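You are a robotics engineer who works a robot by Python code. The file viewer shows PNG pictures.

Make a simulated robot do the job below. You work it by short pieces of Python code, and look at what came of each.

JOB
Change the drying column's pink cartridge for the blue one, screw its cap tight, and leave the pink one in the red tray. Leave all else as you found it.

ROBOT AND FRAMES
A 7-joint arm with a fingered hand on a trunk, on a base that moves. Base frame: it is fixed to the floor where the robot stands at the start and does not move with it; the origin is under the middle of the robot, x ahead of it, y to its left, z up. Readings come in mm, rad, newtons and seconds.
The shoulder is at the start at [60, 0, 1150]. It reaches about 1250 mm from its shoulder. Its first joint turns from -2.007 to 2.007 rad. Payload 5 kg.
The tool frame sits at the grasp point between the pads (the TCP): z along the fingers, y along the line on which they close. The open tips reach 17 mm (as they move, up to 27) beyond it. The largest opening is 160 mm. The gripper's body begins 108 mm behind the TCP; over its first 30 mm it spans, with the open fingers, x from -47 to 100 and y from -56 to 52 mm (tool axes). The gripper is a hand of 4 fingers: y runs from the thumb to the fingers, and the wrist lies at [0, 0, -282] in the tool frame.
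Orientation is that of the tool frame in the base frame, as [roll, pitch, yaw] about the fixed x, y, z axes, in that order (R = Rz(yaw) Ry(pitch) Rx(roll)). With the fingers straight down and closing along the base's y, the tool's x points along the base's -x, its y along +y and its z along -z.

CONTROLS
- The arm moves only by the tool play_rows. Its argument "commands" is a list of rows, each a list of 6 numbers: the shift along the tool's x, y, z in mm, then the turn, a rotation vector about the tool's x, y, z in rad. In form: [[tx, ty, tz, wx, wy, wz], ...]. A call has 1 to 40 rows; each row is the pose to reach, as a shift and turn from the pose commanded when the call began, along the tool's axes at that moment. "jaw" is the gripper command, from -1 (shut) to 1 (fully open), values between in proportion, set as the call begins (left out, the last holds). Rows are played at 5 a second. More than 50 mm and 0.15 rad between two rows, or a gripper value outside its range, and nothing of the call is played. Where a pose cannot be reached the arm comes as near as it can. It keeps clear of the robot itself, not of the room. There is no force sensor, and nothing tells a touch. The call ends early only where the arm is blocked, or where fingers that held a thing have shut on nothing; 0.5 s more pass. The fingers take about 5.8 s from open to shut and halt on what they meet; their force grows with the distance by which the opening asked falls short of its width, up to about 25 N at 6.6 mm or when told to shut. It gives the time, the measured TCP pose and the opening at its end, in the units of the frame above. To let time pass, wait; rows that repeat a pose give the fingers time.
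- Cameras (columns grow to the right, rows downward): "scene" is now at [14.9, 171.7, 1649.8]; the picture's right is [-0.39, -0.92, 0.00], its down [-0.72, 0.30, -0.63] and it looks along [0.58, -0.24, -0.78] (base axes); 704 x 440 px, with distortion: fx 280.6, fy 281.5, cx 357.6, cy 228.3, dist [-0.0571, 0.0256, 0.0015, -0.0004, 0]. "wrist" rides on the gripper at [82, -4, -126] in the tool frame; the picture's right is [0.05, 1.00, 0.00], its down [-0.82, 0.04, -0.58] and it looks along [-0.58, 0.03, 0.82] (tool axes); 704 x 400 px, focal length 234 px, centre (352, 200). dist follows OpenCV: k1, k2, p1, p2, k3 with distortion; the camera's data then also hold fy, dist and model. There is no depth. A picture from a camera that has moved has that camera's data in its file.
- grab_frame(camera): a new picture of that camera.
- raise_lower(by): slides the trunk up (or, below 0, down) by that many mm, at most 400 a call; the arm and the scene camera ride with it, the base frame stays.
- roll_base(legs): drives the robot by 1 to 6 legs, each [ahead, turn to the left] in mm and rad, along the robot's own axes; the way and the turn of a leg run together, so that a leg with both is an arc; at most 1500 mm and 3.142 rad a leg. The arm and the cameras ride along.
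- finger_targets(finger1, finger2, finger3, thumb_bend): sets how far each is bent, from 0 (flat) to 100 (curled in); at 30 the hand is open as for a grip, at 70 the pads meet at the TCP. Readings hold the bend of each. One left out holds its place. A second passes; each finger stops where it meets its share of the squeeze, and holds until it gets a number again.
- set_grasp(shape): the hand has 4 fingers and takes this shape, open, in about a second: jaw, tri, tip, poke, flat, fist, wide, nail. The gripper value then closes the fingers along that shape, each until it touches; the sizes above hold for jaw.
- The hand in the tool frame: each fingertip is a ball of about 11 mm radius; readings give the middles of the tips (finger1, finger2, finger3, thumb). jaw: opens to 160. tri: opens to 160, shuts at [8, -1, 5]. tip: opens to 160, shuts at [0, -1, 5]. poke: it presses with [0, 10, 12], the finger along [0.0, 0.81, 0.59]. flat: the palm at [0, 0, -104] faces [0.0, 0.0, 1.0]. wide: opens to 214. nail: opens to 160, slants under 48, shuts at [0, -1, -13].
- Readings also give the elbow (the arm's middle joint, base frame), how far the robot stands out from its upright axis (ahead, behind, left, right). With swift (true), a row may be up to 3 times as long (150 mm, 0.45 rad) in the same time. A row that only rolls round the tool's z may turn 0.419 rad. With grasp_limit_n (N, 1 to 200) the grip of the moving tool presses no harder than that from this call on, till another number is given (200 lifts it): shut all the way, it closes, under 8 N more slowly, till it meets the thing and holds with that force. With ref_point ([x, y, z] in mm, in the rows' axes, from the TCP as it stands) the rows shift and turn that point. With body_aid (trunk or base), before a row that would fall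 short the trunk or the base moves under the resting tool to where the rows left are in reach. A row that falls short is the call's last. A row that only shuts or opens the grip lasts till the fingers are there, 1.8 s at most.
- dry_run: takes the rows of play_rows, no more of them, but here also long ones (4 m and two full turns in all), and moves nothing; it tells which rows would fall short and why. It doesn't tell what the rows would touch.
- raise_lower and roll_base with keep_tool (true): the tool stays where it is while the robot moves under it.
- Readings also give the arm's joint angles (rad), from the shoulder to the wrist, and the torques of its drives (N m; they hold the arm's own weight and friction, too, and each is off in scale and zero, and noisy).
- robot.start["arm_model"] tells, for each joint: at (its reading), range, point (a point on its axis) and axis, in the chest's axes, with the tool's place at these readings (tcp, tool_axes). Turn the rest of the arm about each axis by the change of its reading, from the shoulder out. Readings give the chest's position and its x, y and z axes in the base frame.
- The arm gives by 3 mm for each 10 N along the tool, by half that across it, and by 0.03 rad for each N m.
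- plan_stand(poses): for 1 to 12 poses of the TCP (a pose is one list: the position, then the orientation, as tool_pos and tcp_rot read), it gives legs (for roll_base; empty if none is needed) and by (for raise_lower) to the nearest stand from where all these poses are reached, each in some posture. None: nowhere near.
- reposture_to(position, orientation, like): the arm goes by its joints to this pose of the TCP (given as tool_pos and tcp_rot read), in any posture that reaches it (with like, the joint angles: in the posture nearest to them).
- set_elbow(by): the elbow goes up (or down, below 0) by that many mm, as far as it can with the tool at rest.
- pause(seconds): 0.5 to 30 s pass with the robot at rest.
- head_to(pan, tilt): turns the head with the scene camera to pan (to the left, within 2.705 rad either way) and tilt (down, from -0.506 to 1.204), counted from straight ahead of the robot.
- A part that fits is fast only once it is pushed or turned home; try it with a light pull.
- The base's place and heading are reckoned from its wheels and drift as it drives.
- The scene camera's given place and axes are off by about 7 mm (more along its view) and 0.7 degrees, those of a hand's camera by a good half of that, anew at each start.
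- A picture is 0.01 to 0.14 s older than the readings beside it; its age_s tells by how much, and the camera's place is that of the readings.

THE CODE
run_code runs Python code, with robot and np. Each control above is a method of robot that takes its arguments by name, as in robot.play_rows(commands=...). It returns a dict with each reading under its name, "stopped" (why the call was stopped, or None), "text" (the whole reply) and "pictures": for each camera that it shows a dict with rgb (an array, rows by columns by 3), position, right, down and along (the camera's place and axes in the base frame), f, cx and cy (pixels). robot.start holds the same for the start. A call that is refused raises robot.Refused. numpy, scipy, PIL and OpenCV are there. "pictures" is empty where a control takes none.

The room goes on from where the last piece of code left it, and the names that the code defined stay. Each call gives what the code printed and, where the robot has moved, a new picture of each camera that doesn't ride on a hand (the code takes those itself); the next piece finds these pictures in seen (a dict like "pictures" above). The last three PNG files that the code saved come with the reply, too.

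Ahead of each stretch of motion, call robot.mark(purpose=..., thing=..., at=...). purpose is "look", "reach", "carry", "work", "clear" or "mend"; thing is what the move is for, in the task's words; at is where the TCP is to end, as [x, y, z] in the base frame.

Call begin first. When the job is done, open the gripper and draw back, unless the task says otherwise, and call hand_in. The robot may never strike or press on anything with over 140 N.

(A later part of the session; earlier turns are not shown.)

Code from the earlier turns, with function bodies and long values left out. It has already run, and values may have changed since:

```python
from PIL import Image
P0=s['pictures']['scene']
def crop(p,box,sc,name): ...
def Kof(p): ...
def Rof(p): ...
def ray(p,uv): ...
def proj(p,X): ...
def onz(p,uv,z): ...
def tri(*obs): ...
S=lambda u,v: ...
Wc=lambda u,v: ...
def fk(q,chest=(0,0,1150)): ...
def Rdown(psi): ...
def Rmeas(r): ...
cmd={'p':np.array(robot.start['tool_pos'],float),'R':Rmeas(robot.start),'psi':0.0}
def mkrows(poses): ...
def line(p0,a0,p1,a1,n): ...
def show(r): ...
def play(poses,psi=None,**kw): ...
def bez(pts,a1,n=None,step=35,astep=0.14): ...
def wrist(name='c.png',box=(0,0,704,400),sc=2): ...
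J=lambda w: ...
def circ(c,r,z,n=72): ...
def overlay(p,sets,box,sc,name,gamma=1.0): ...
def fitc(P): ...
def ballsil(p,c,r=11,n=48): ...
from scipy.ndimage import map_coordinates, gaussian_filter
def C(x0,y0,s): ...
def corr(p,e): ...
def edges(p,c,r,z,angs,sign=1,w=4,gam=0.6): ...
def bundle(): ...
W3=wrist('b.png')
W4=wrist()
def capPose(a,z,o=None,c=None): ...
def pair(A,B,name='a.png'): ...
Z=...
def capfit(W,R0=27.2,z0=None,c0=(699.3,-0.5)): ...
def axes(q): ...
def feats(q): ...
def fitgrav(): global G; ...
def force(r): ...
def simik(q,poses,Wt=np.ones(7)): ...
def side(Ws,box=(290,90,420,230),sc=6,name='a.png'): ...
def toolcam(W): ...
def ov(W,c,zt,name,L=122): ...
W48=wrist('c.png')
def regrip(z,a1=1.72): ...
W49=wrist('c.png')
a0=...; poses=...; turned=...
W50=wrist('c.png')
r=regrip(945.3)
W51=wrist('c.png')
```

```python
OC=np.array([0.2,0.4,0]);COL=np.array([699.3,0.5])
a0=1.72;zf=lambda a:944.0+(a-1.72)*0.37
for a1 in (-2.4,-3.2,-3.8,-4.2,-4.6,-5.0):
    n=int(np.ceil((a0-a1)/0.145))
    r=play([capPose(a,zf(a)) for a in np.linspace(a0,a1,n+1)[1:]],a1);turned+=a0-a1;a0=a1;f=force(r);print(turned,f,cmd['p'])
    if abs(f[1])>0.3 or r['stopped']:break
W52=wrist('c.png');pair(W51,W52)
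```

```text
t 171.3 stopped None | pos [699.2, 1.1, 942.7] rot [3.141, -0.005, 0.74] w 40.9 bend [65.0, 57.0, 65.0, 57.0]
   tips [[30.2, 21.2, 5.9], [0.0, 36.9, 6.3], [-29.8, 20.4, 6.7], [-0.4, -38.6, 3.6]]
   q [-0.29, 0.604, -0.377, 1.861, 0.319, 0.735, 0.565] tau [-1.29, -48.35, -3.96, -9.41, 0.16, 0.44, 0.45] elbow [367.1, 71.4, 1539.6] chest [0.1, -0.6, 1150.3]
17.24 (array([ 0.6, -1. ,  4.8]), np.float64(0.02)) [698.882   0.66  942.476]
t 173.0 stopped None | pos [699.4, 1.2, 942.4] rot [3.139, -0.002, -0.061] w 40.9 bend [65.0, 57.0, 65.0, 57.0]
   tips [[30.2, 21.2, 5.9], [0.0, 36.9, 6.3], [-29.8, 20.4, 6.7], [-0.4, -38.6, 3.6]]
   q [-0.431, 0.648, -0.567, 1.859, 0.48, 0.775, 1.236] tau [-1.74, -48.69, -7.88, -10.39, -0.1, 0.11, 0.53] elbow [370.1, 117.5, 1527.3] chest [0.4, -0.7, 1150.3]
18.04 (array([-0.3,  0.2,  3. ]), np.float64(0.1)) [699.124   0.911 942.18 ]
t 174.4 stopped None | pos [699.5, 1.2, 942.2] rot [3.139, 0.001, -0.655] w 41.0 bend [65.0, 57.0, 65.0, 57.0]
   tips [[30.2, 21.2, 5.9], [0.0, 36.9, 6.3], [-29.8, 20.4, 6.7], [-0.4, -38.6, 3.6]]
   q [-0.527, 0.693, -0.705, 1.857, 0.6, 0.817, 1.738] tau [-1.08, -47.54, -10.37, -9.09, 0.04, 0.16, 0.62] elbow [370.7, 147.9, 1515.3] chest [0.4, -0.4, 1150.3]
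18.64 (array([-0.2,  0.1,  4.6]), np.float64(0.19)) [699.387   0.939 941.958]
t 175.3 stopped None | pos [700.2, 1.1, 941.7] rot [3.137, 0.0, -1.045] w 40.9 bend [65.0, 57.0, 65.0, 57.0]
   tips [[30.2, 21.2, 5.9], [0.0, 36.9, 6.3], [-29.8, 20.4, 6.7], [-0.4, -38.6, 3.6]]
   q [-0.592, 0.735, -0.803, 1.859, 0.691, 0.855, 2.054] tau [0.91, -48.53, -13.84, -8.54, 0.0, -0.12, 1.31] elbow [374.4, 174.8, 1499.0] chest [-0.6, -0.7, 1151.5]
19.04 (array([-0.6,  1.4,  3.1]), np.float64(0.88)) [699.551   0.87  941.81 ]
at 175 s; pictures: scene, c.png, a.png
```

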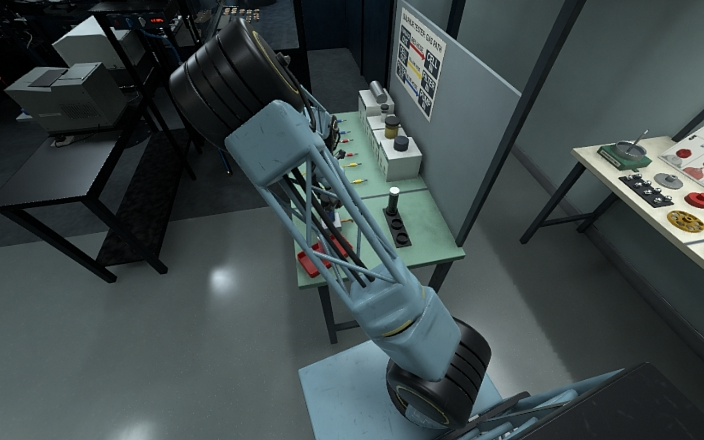

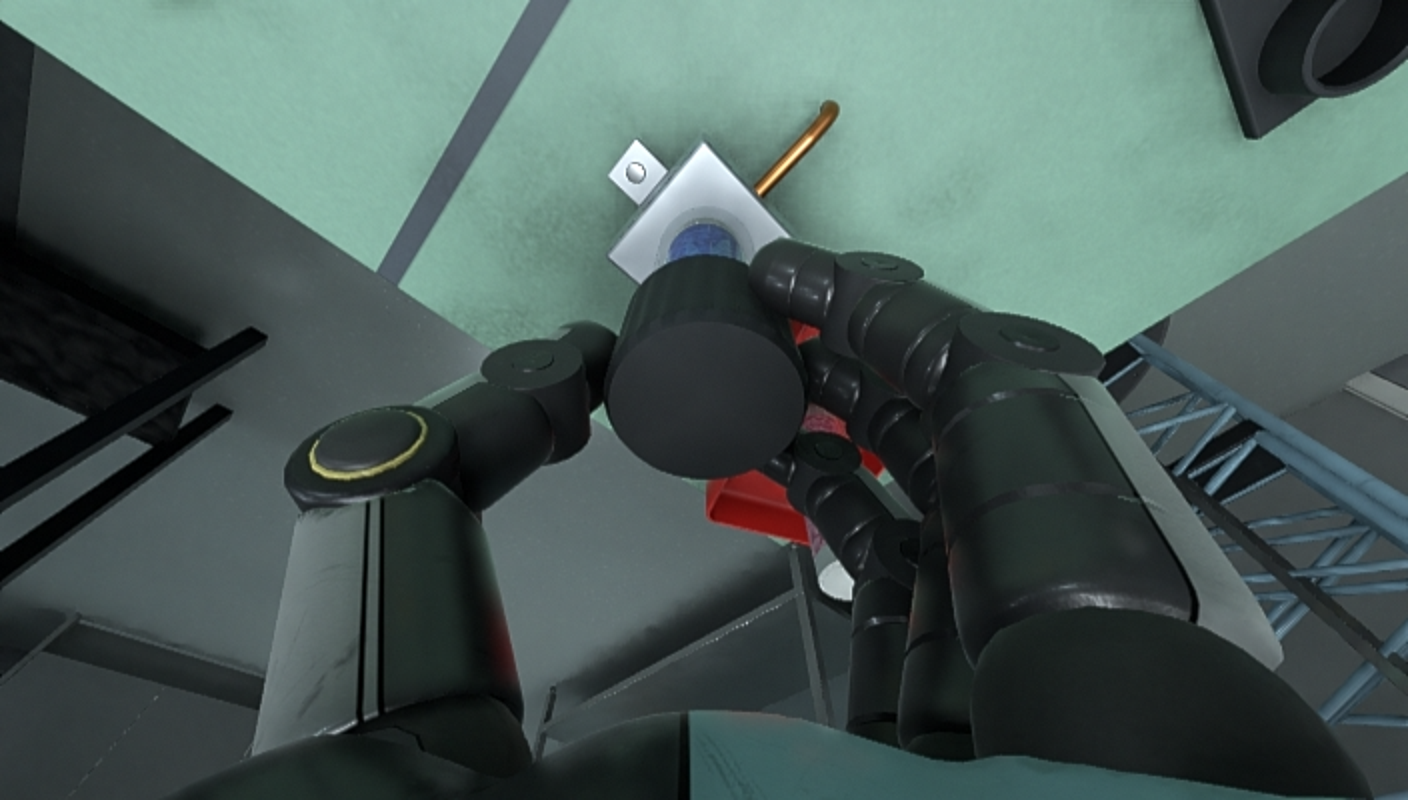

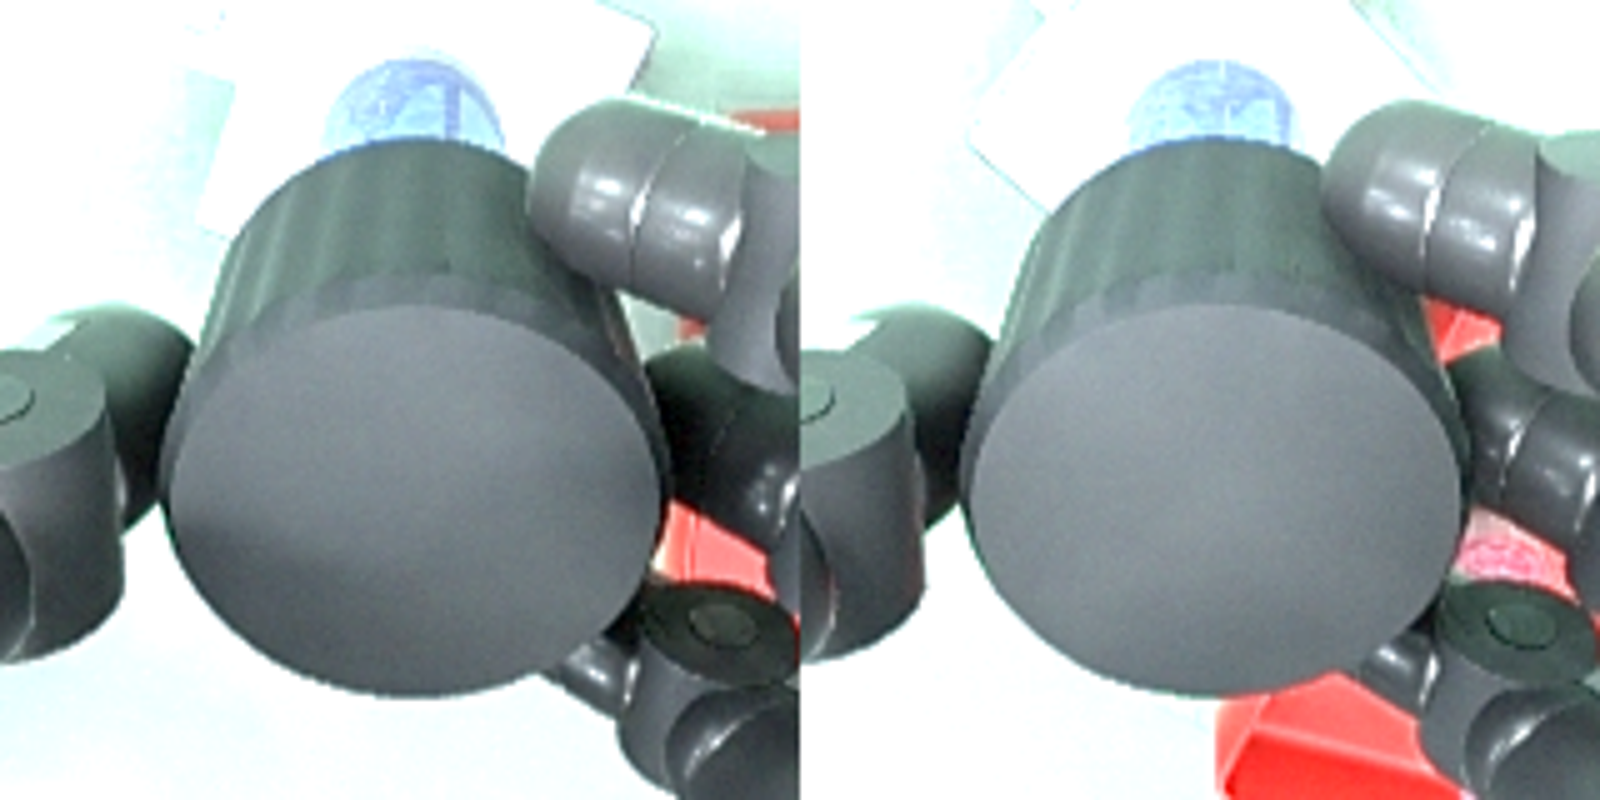

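```python
r=play([capPose(a,zf(-4.2)) for a in (-4.26,-4.32)],-4.32);print(force(r))
W53=wrist('c.png')
def ribs(W):
    T=toolcam(W);a=np.linspace(-1.0,0.35,136);g=W['rgb'].astype(float).mean(2);out=[]
    for z in np.linspace(-12,20,33):
        uv=proj(T,np.c_[0.3+28.5*np.cos(a),0.4+28.5*np.sin(a),np.full(len(a),z)]);out.append(map_coordinates(g,[uv[:,1],uv[:,0]],order=1))
    v=np.mean(out,0);return v-gaussian_filter(v,12)
im=np.vstack([np.tile(np.clip(128+ribs(W)*35,0,255),(12,1)) for W in (W51,W52,W53)]).astype(np.uint8)
Image.fromarray(im).resize((136*8,36*8),Image.NEAREST).save('b.png');pair(W52,W53)
print(capfit(W53),capfit(W4))
```

```text
t 176.0 stopped None | pos [700.8, -0.2, 942.5] rot [3.138, -0.001, -1.145] w 41.0 bend [66.0, 57.0, 65.0, 57.0]
   tips [[30.2, 19.6, 5.6], [0.0, 36.9, 6.3], [-29.8, 20.4, 6.7], [-0.4, -38.6, 3.6]]
   q [-0.607, 0.745, -0.824, 1.857, 0.71, 0.866, 2.142] tau [-0.8, -47.64, -10.88, -8.85, 0.91, 0.8, 1.9] elbow [374.4, 181.0, 1497.1] chest [-0.2, 0.7, 1151.2]
(array([-0.2, -3.6,  4.7]), np.float64(1.47))
(array([699.759,  -0.954, 959.97 ]), np.float64(0.08676692805309592)) (array([700.89 ,   0.195, 961.182]), np.float64(0.10329558959546113))
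at 176 s; pictures: scene, c.png, b.png, a.png
```

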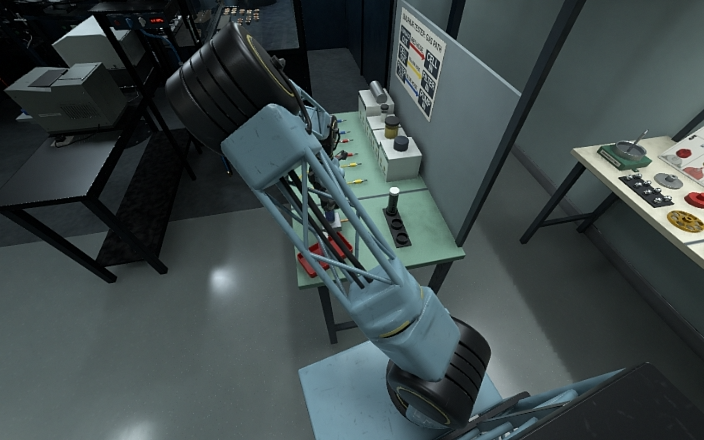

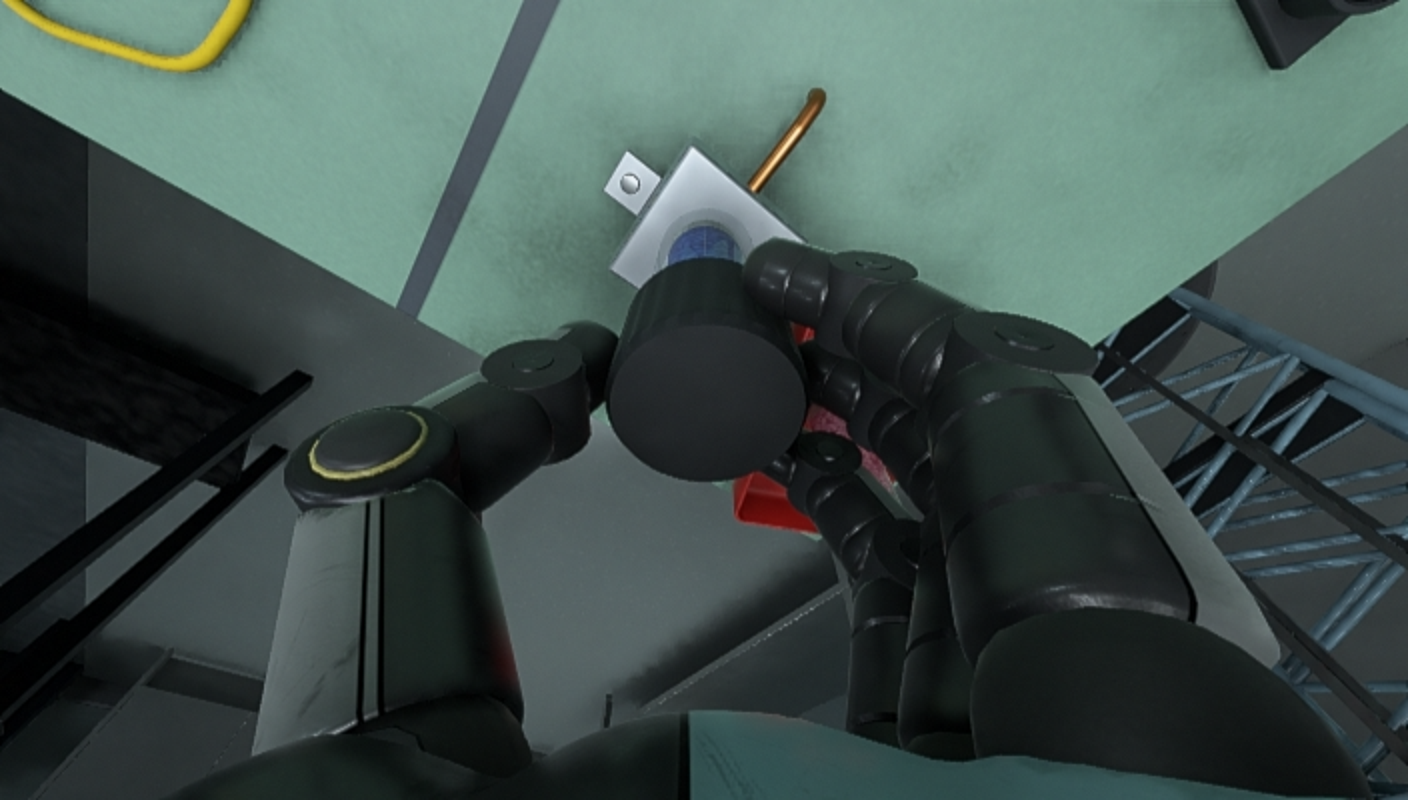

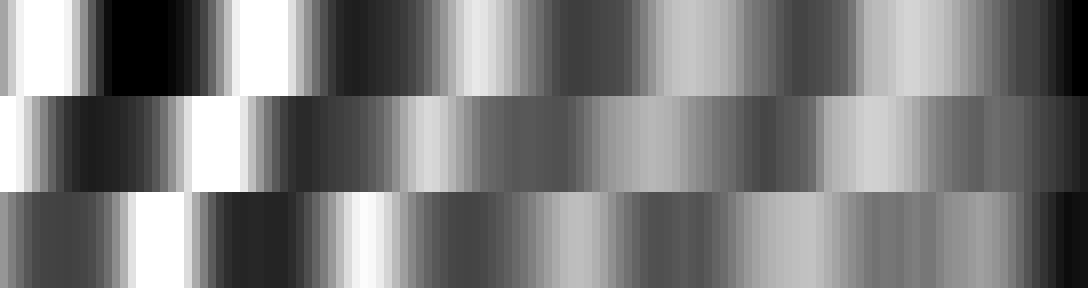

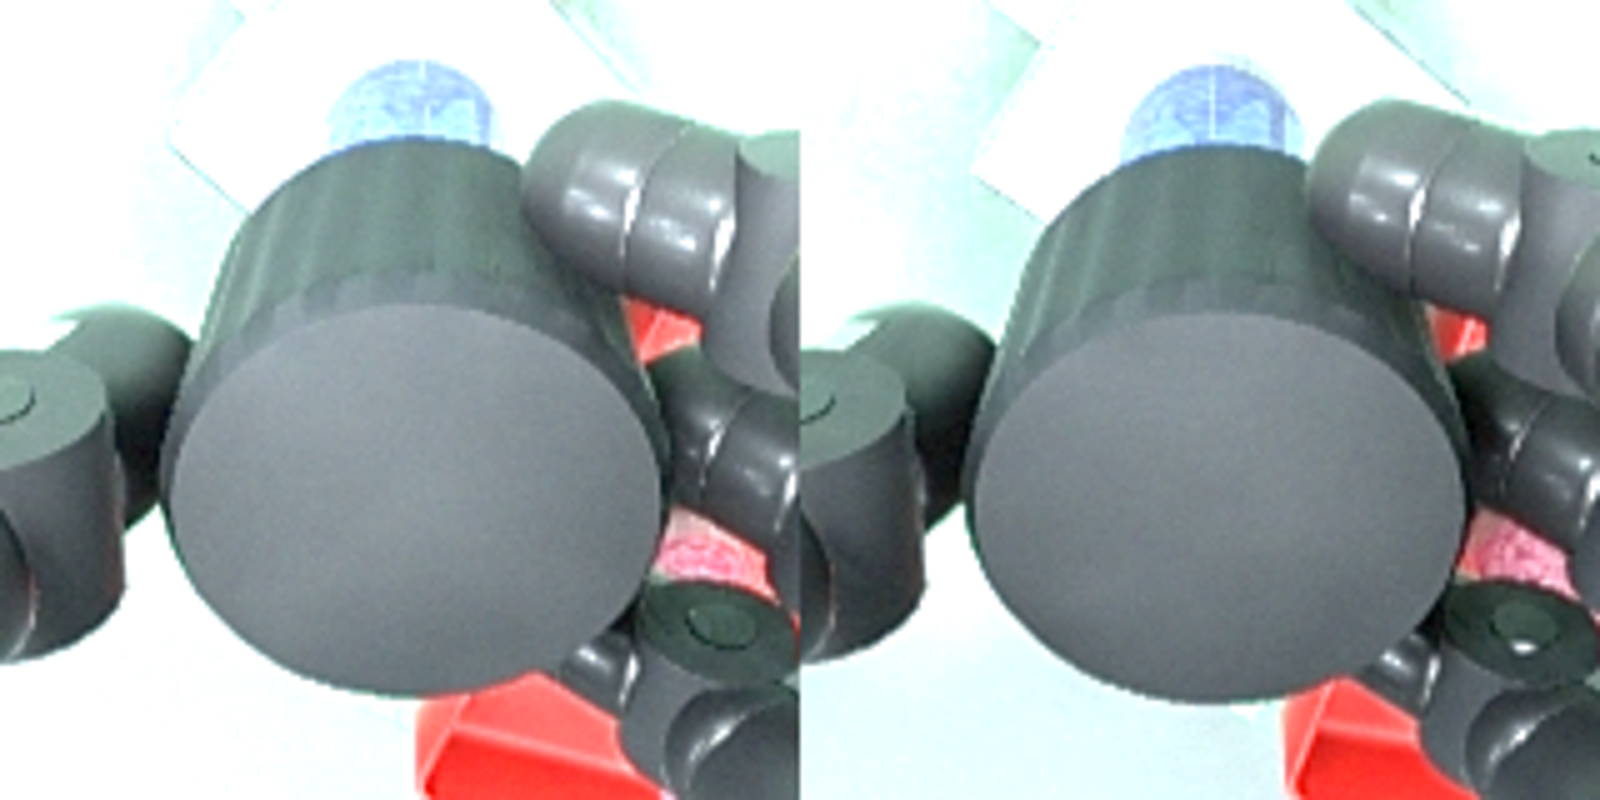

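```python
robot.mark(purpose='clear',thing="drying column's cap",at=[660,-90,1110])
r=play([(cmd['p'],cmd['R'])],jaw=J(80));print(force(r));assert r['grip_width']>62
W54=wrist('b.png')
p=cmd['p']
r=play(bez([p+[0,0,70],p+[0,0,130],[660,-90,1110]],-4.32),jaw=1)
W55=wrist('c.png')
PE=robot.grab_frame(camera='scene')['pictures']['scene'];side([P0,PE],(280,70,470,300),4)
print(capfit(W54),capfit(W3))
```

```text
t 177.9 stopped None | pos [700.0, 1.2, 941.0] rot [3.14, 0.0, -1.18] w 81.2 bend [50.0, 49.0, 50.0, 50.0]
   tips [[30.1, 50.9, 6.1], [-0.4, 52.2, 7.2], [-30.2, 50.1, 6.2], [-0.4, -53.6, 4.2]]
   q [-0.611, 0.749, -0.831, 1.857, 0.717, 0.866, 2.169] tau [-0.99, -50.33, -13.24, -10.4, -0.13, 0.2, 0.42] elbow [374.1, 184.7, 1496.2] chest [-0.1, 0.9, 1151.1]
(array([ 0.2,  0.3, -1.1]), np.float64(-0.01))
t 179.8 stopped None | pos [659.9, -91.9, 1110.3] rot [-3.141, 0.002, -1.18] w 159.4 bend [30.0, 30.0, 30.0, 29.0]
   tips [[29.8, 89.7, 5.9], [-0.2, 90.9, 6.0], [-29.5, 90.6, 6.4], [-0.6, -93.7, 4.1]]
   q [-0.623, 0.504, -1.016, 1.834, 0.487, 1.077, 2.173] tau [-1.27, -39.35, -10.86, -13.26, -0.17, 0.28, 0.54] elbow [299.0, 125.0, 1576.7] chest [0.1, 1.0, 1151.1]
(array([698.97 ,  -0.601, 961.26 ]), np.float64(0.16227924888650247)) (array([699.969,  -0.853, 960.593]), np.float64(0.08464228227392664))
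at 180 s; pictures: scene, b.png, c.png, a.png
```

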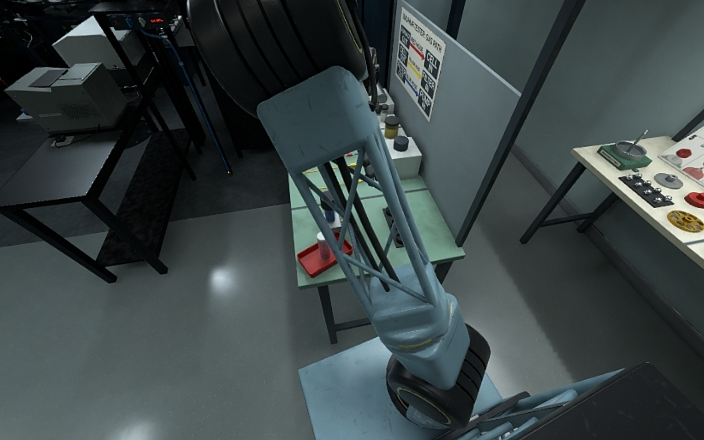

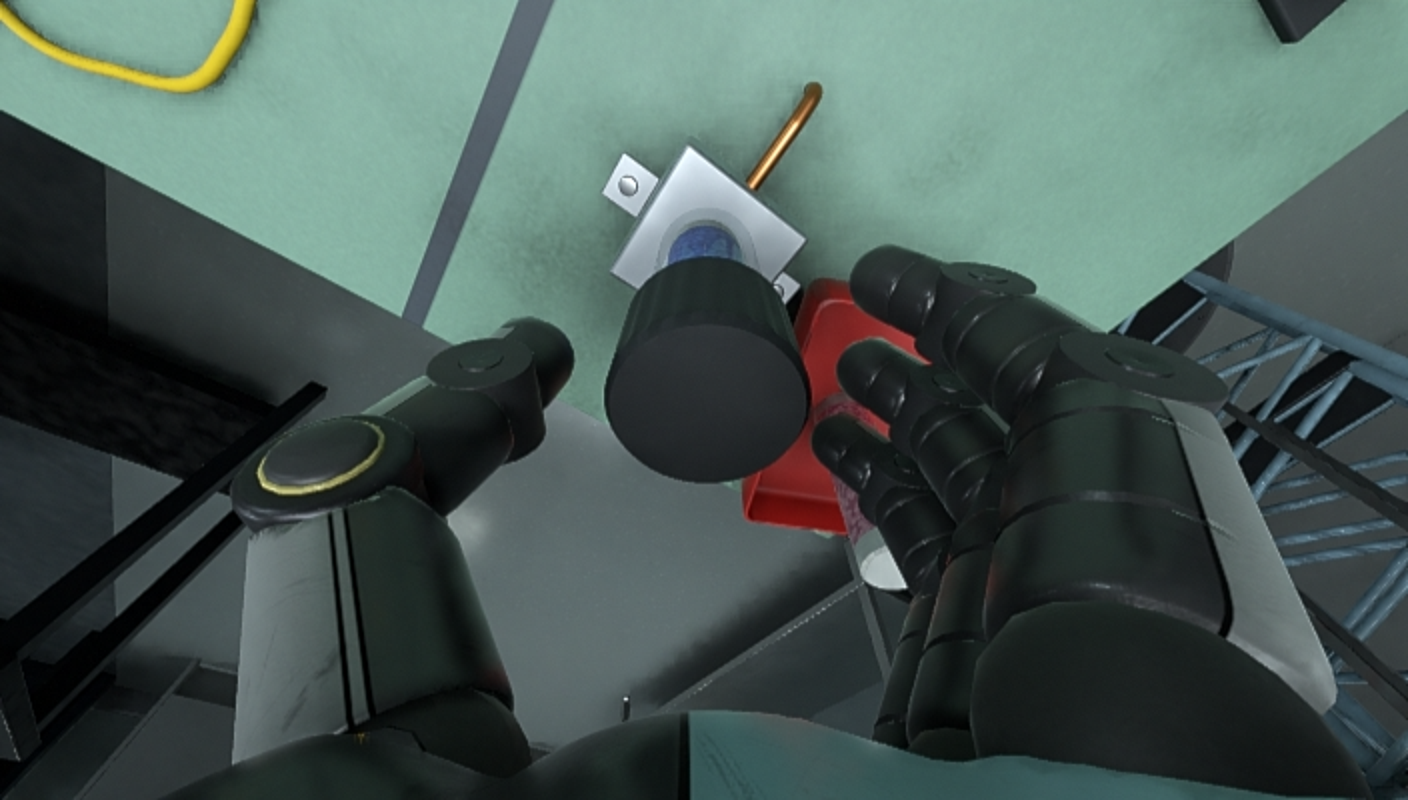

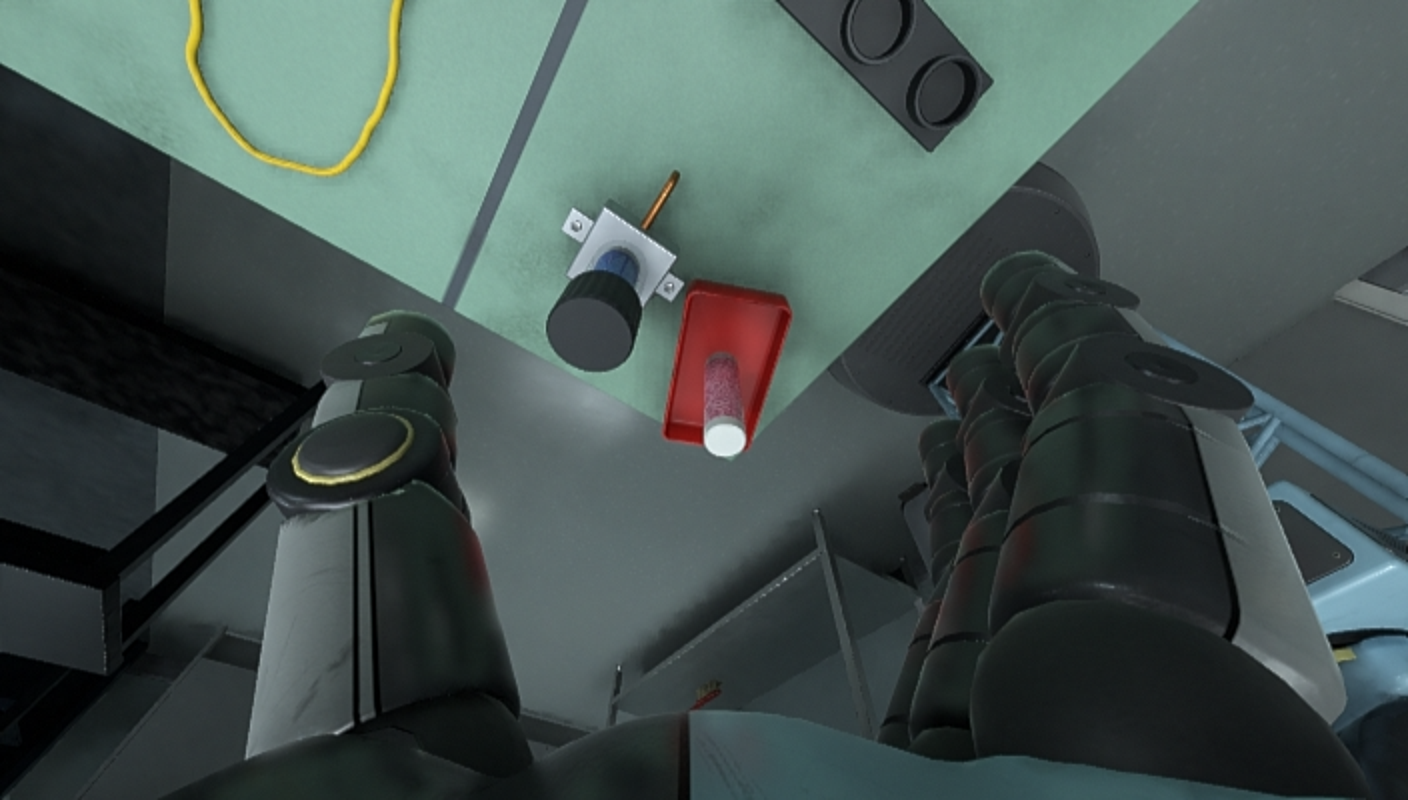

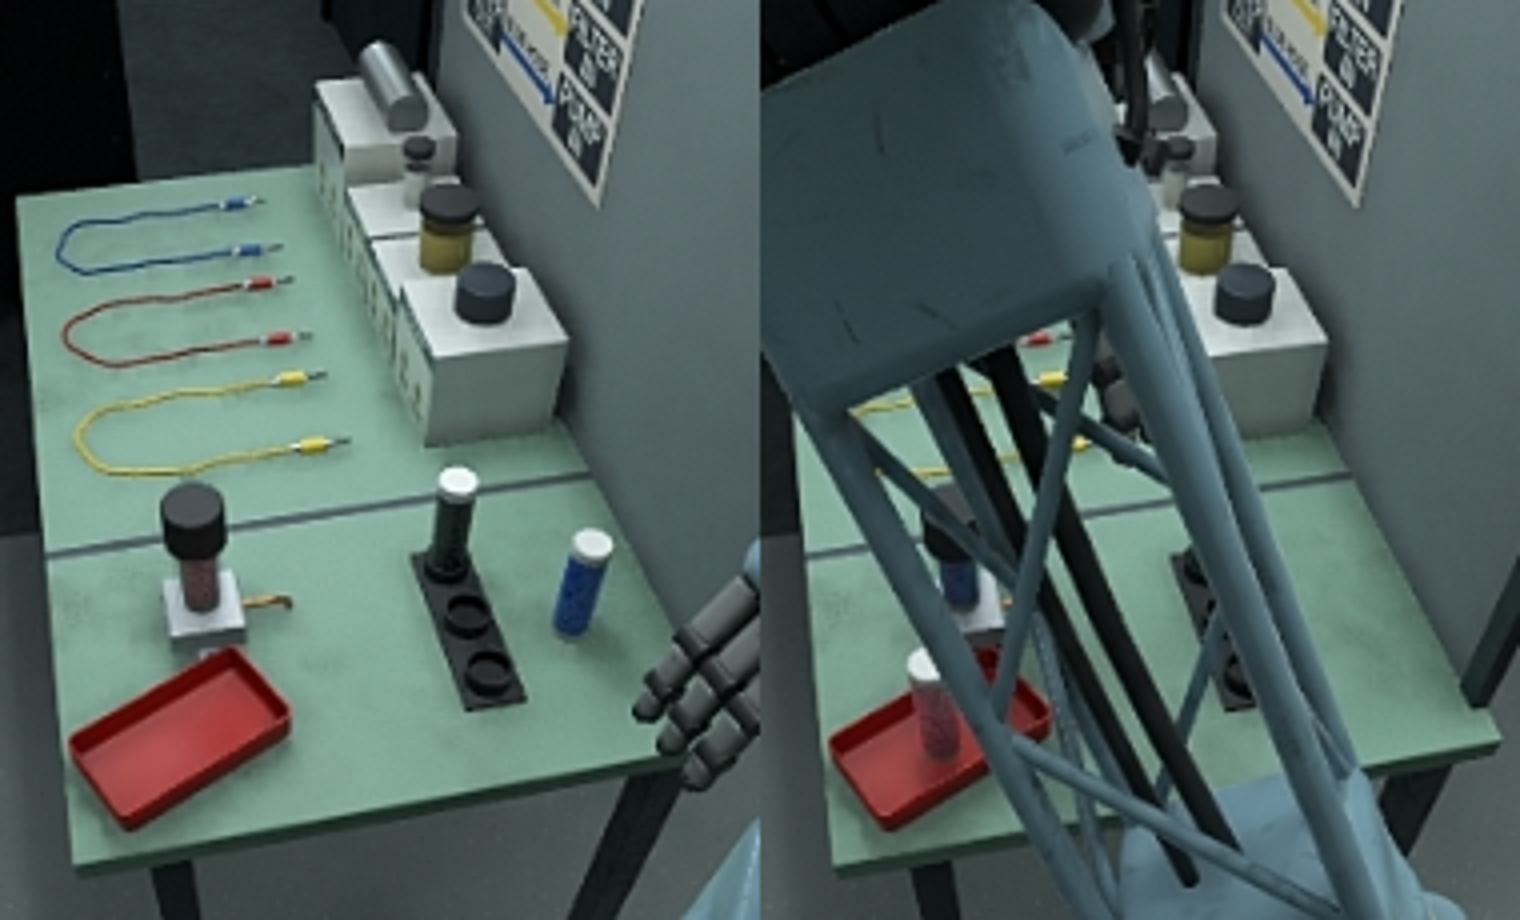

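Request:
hand_in()

```text
Handed in.
```

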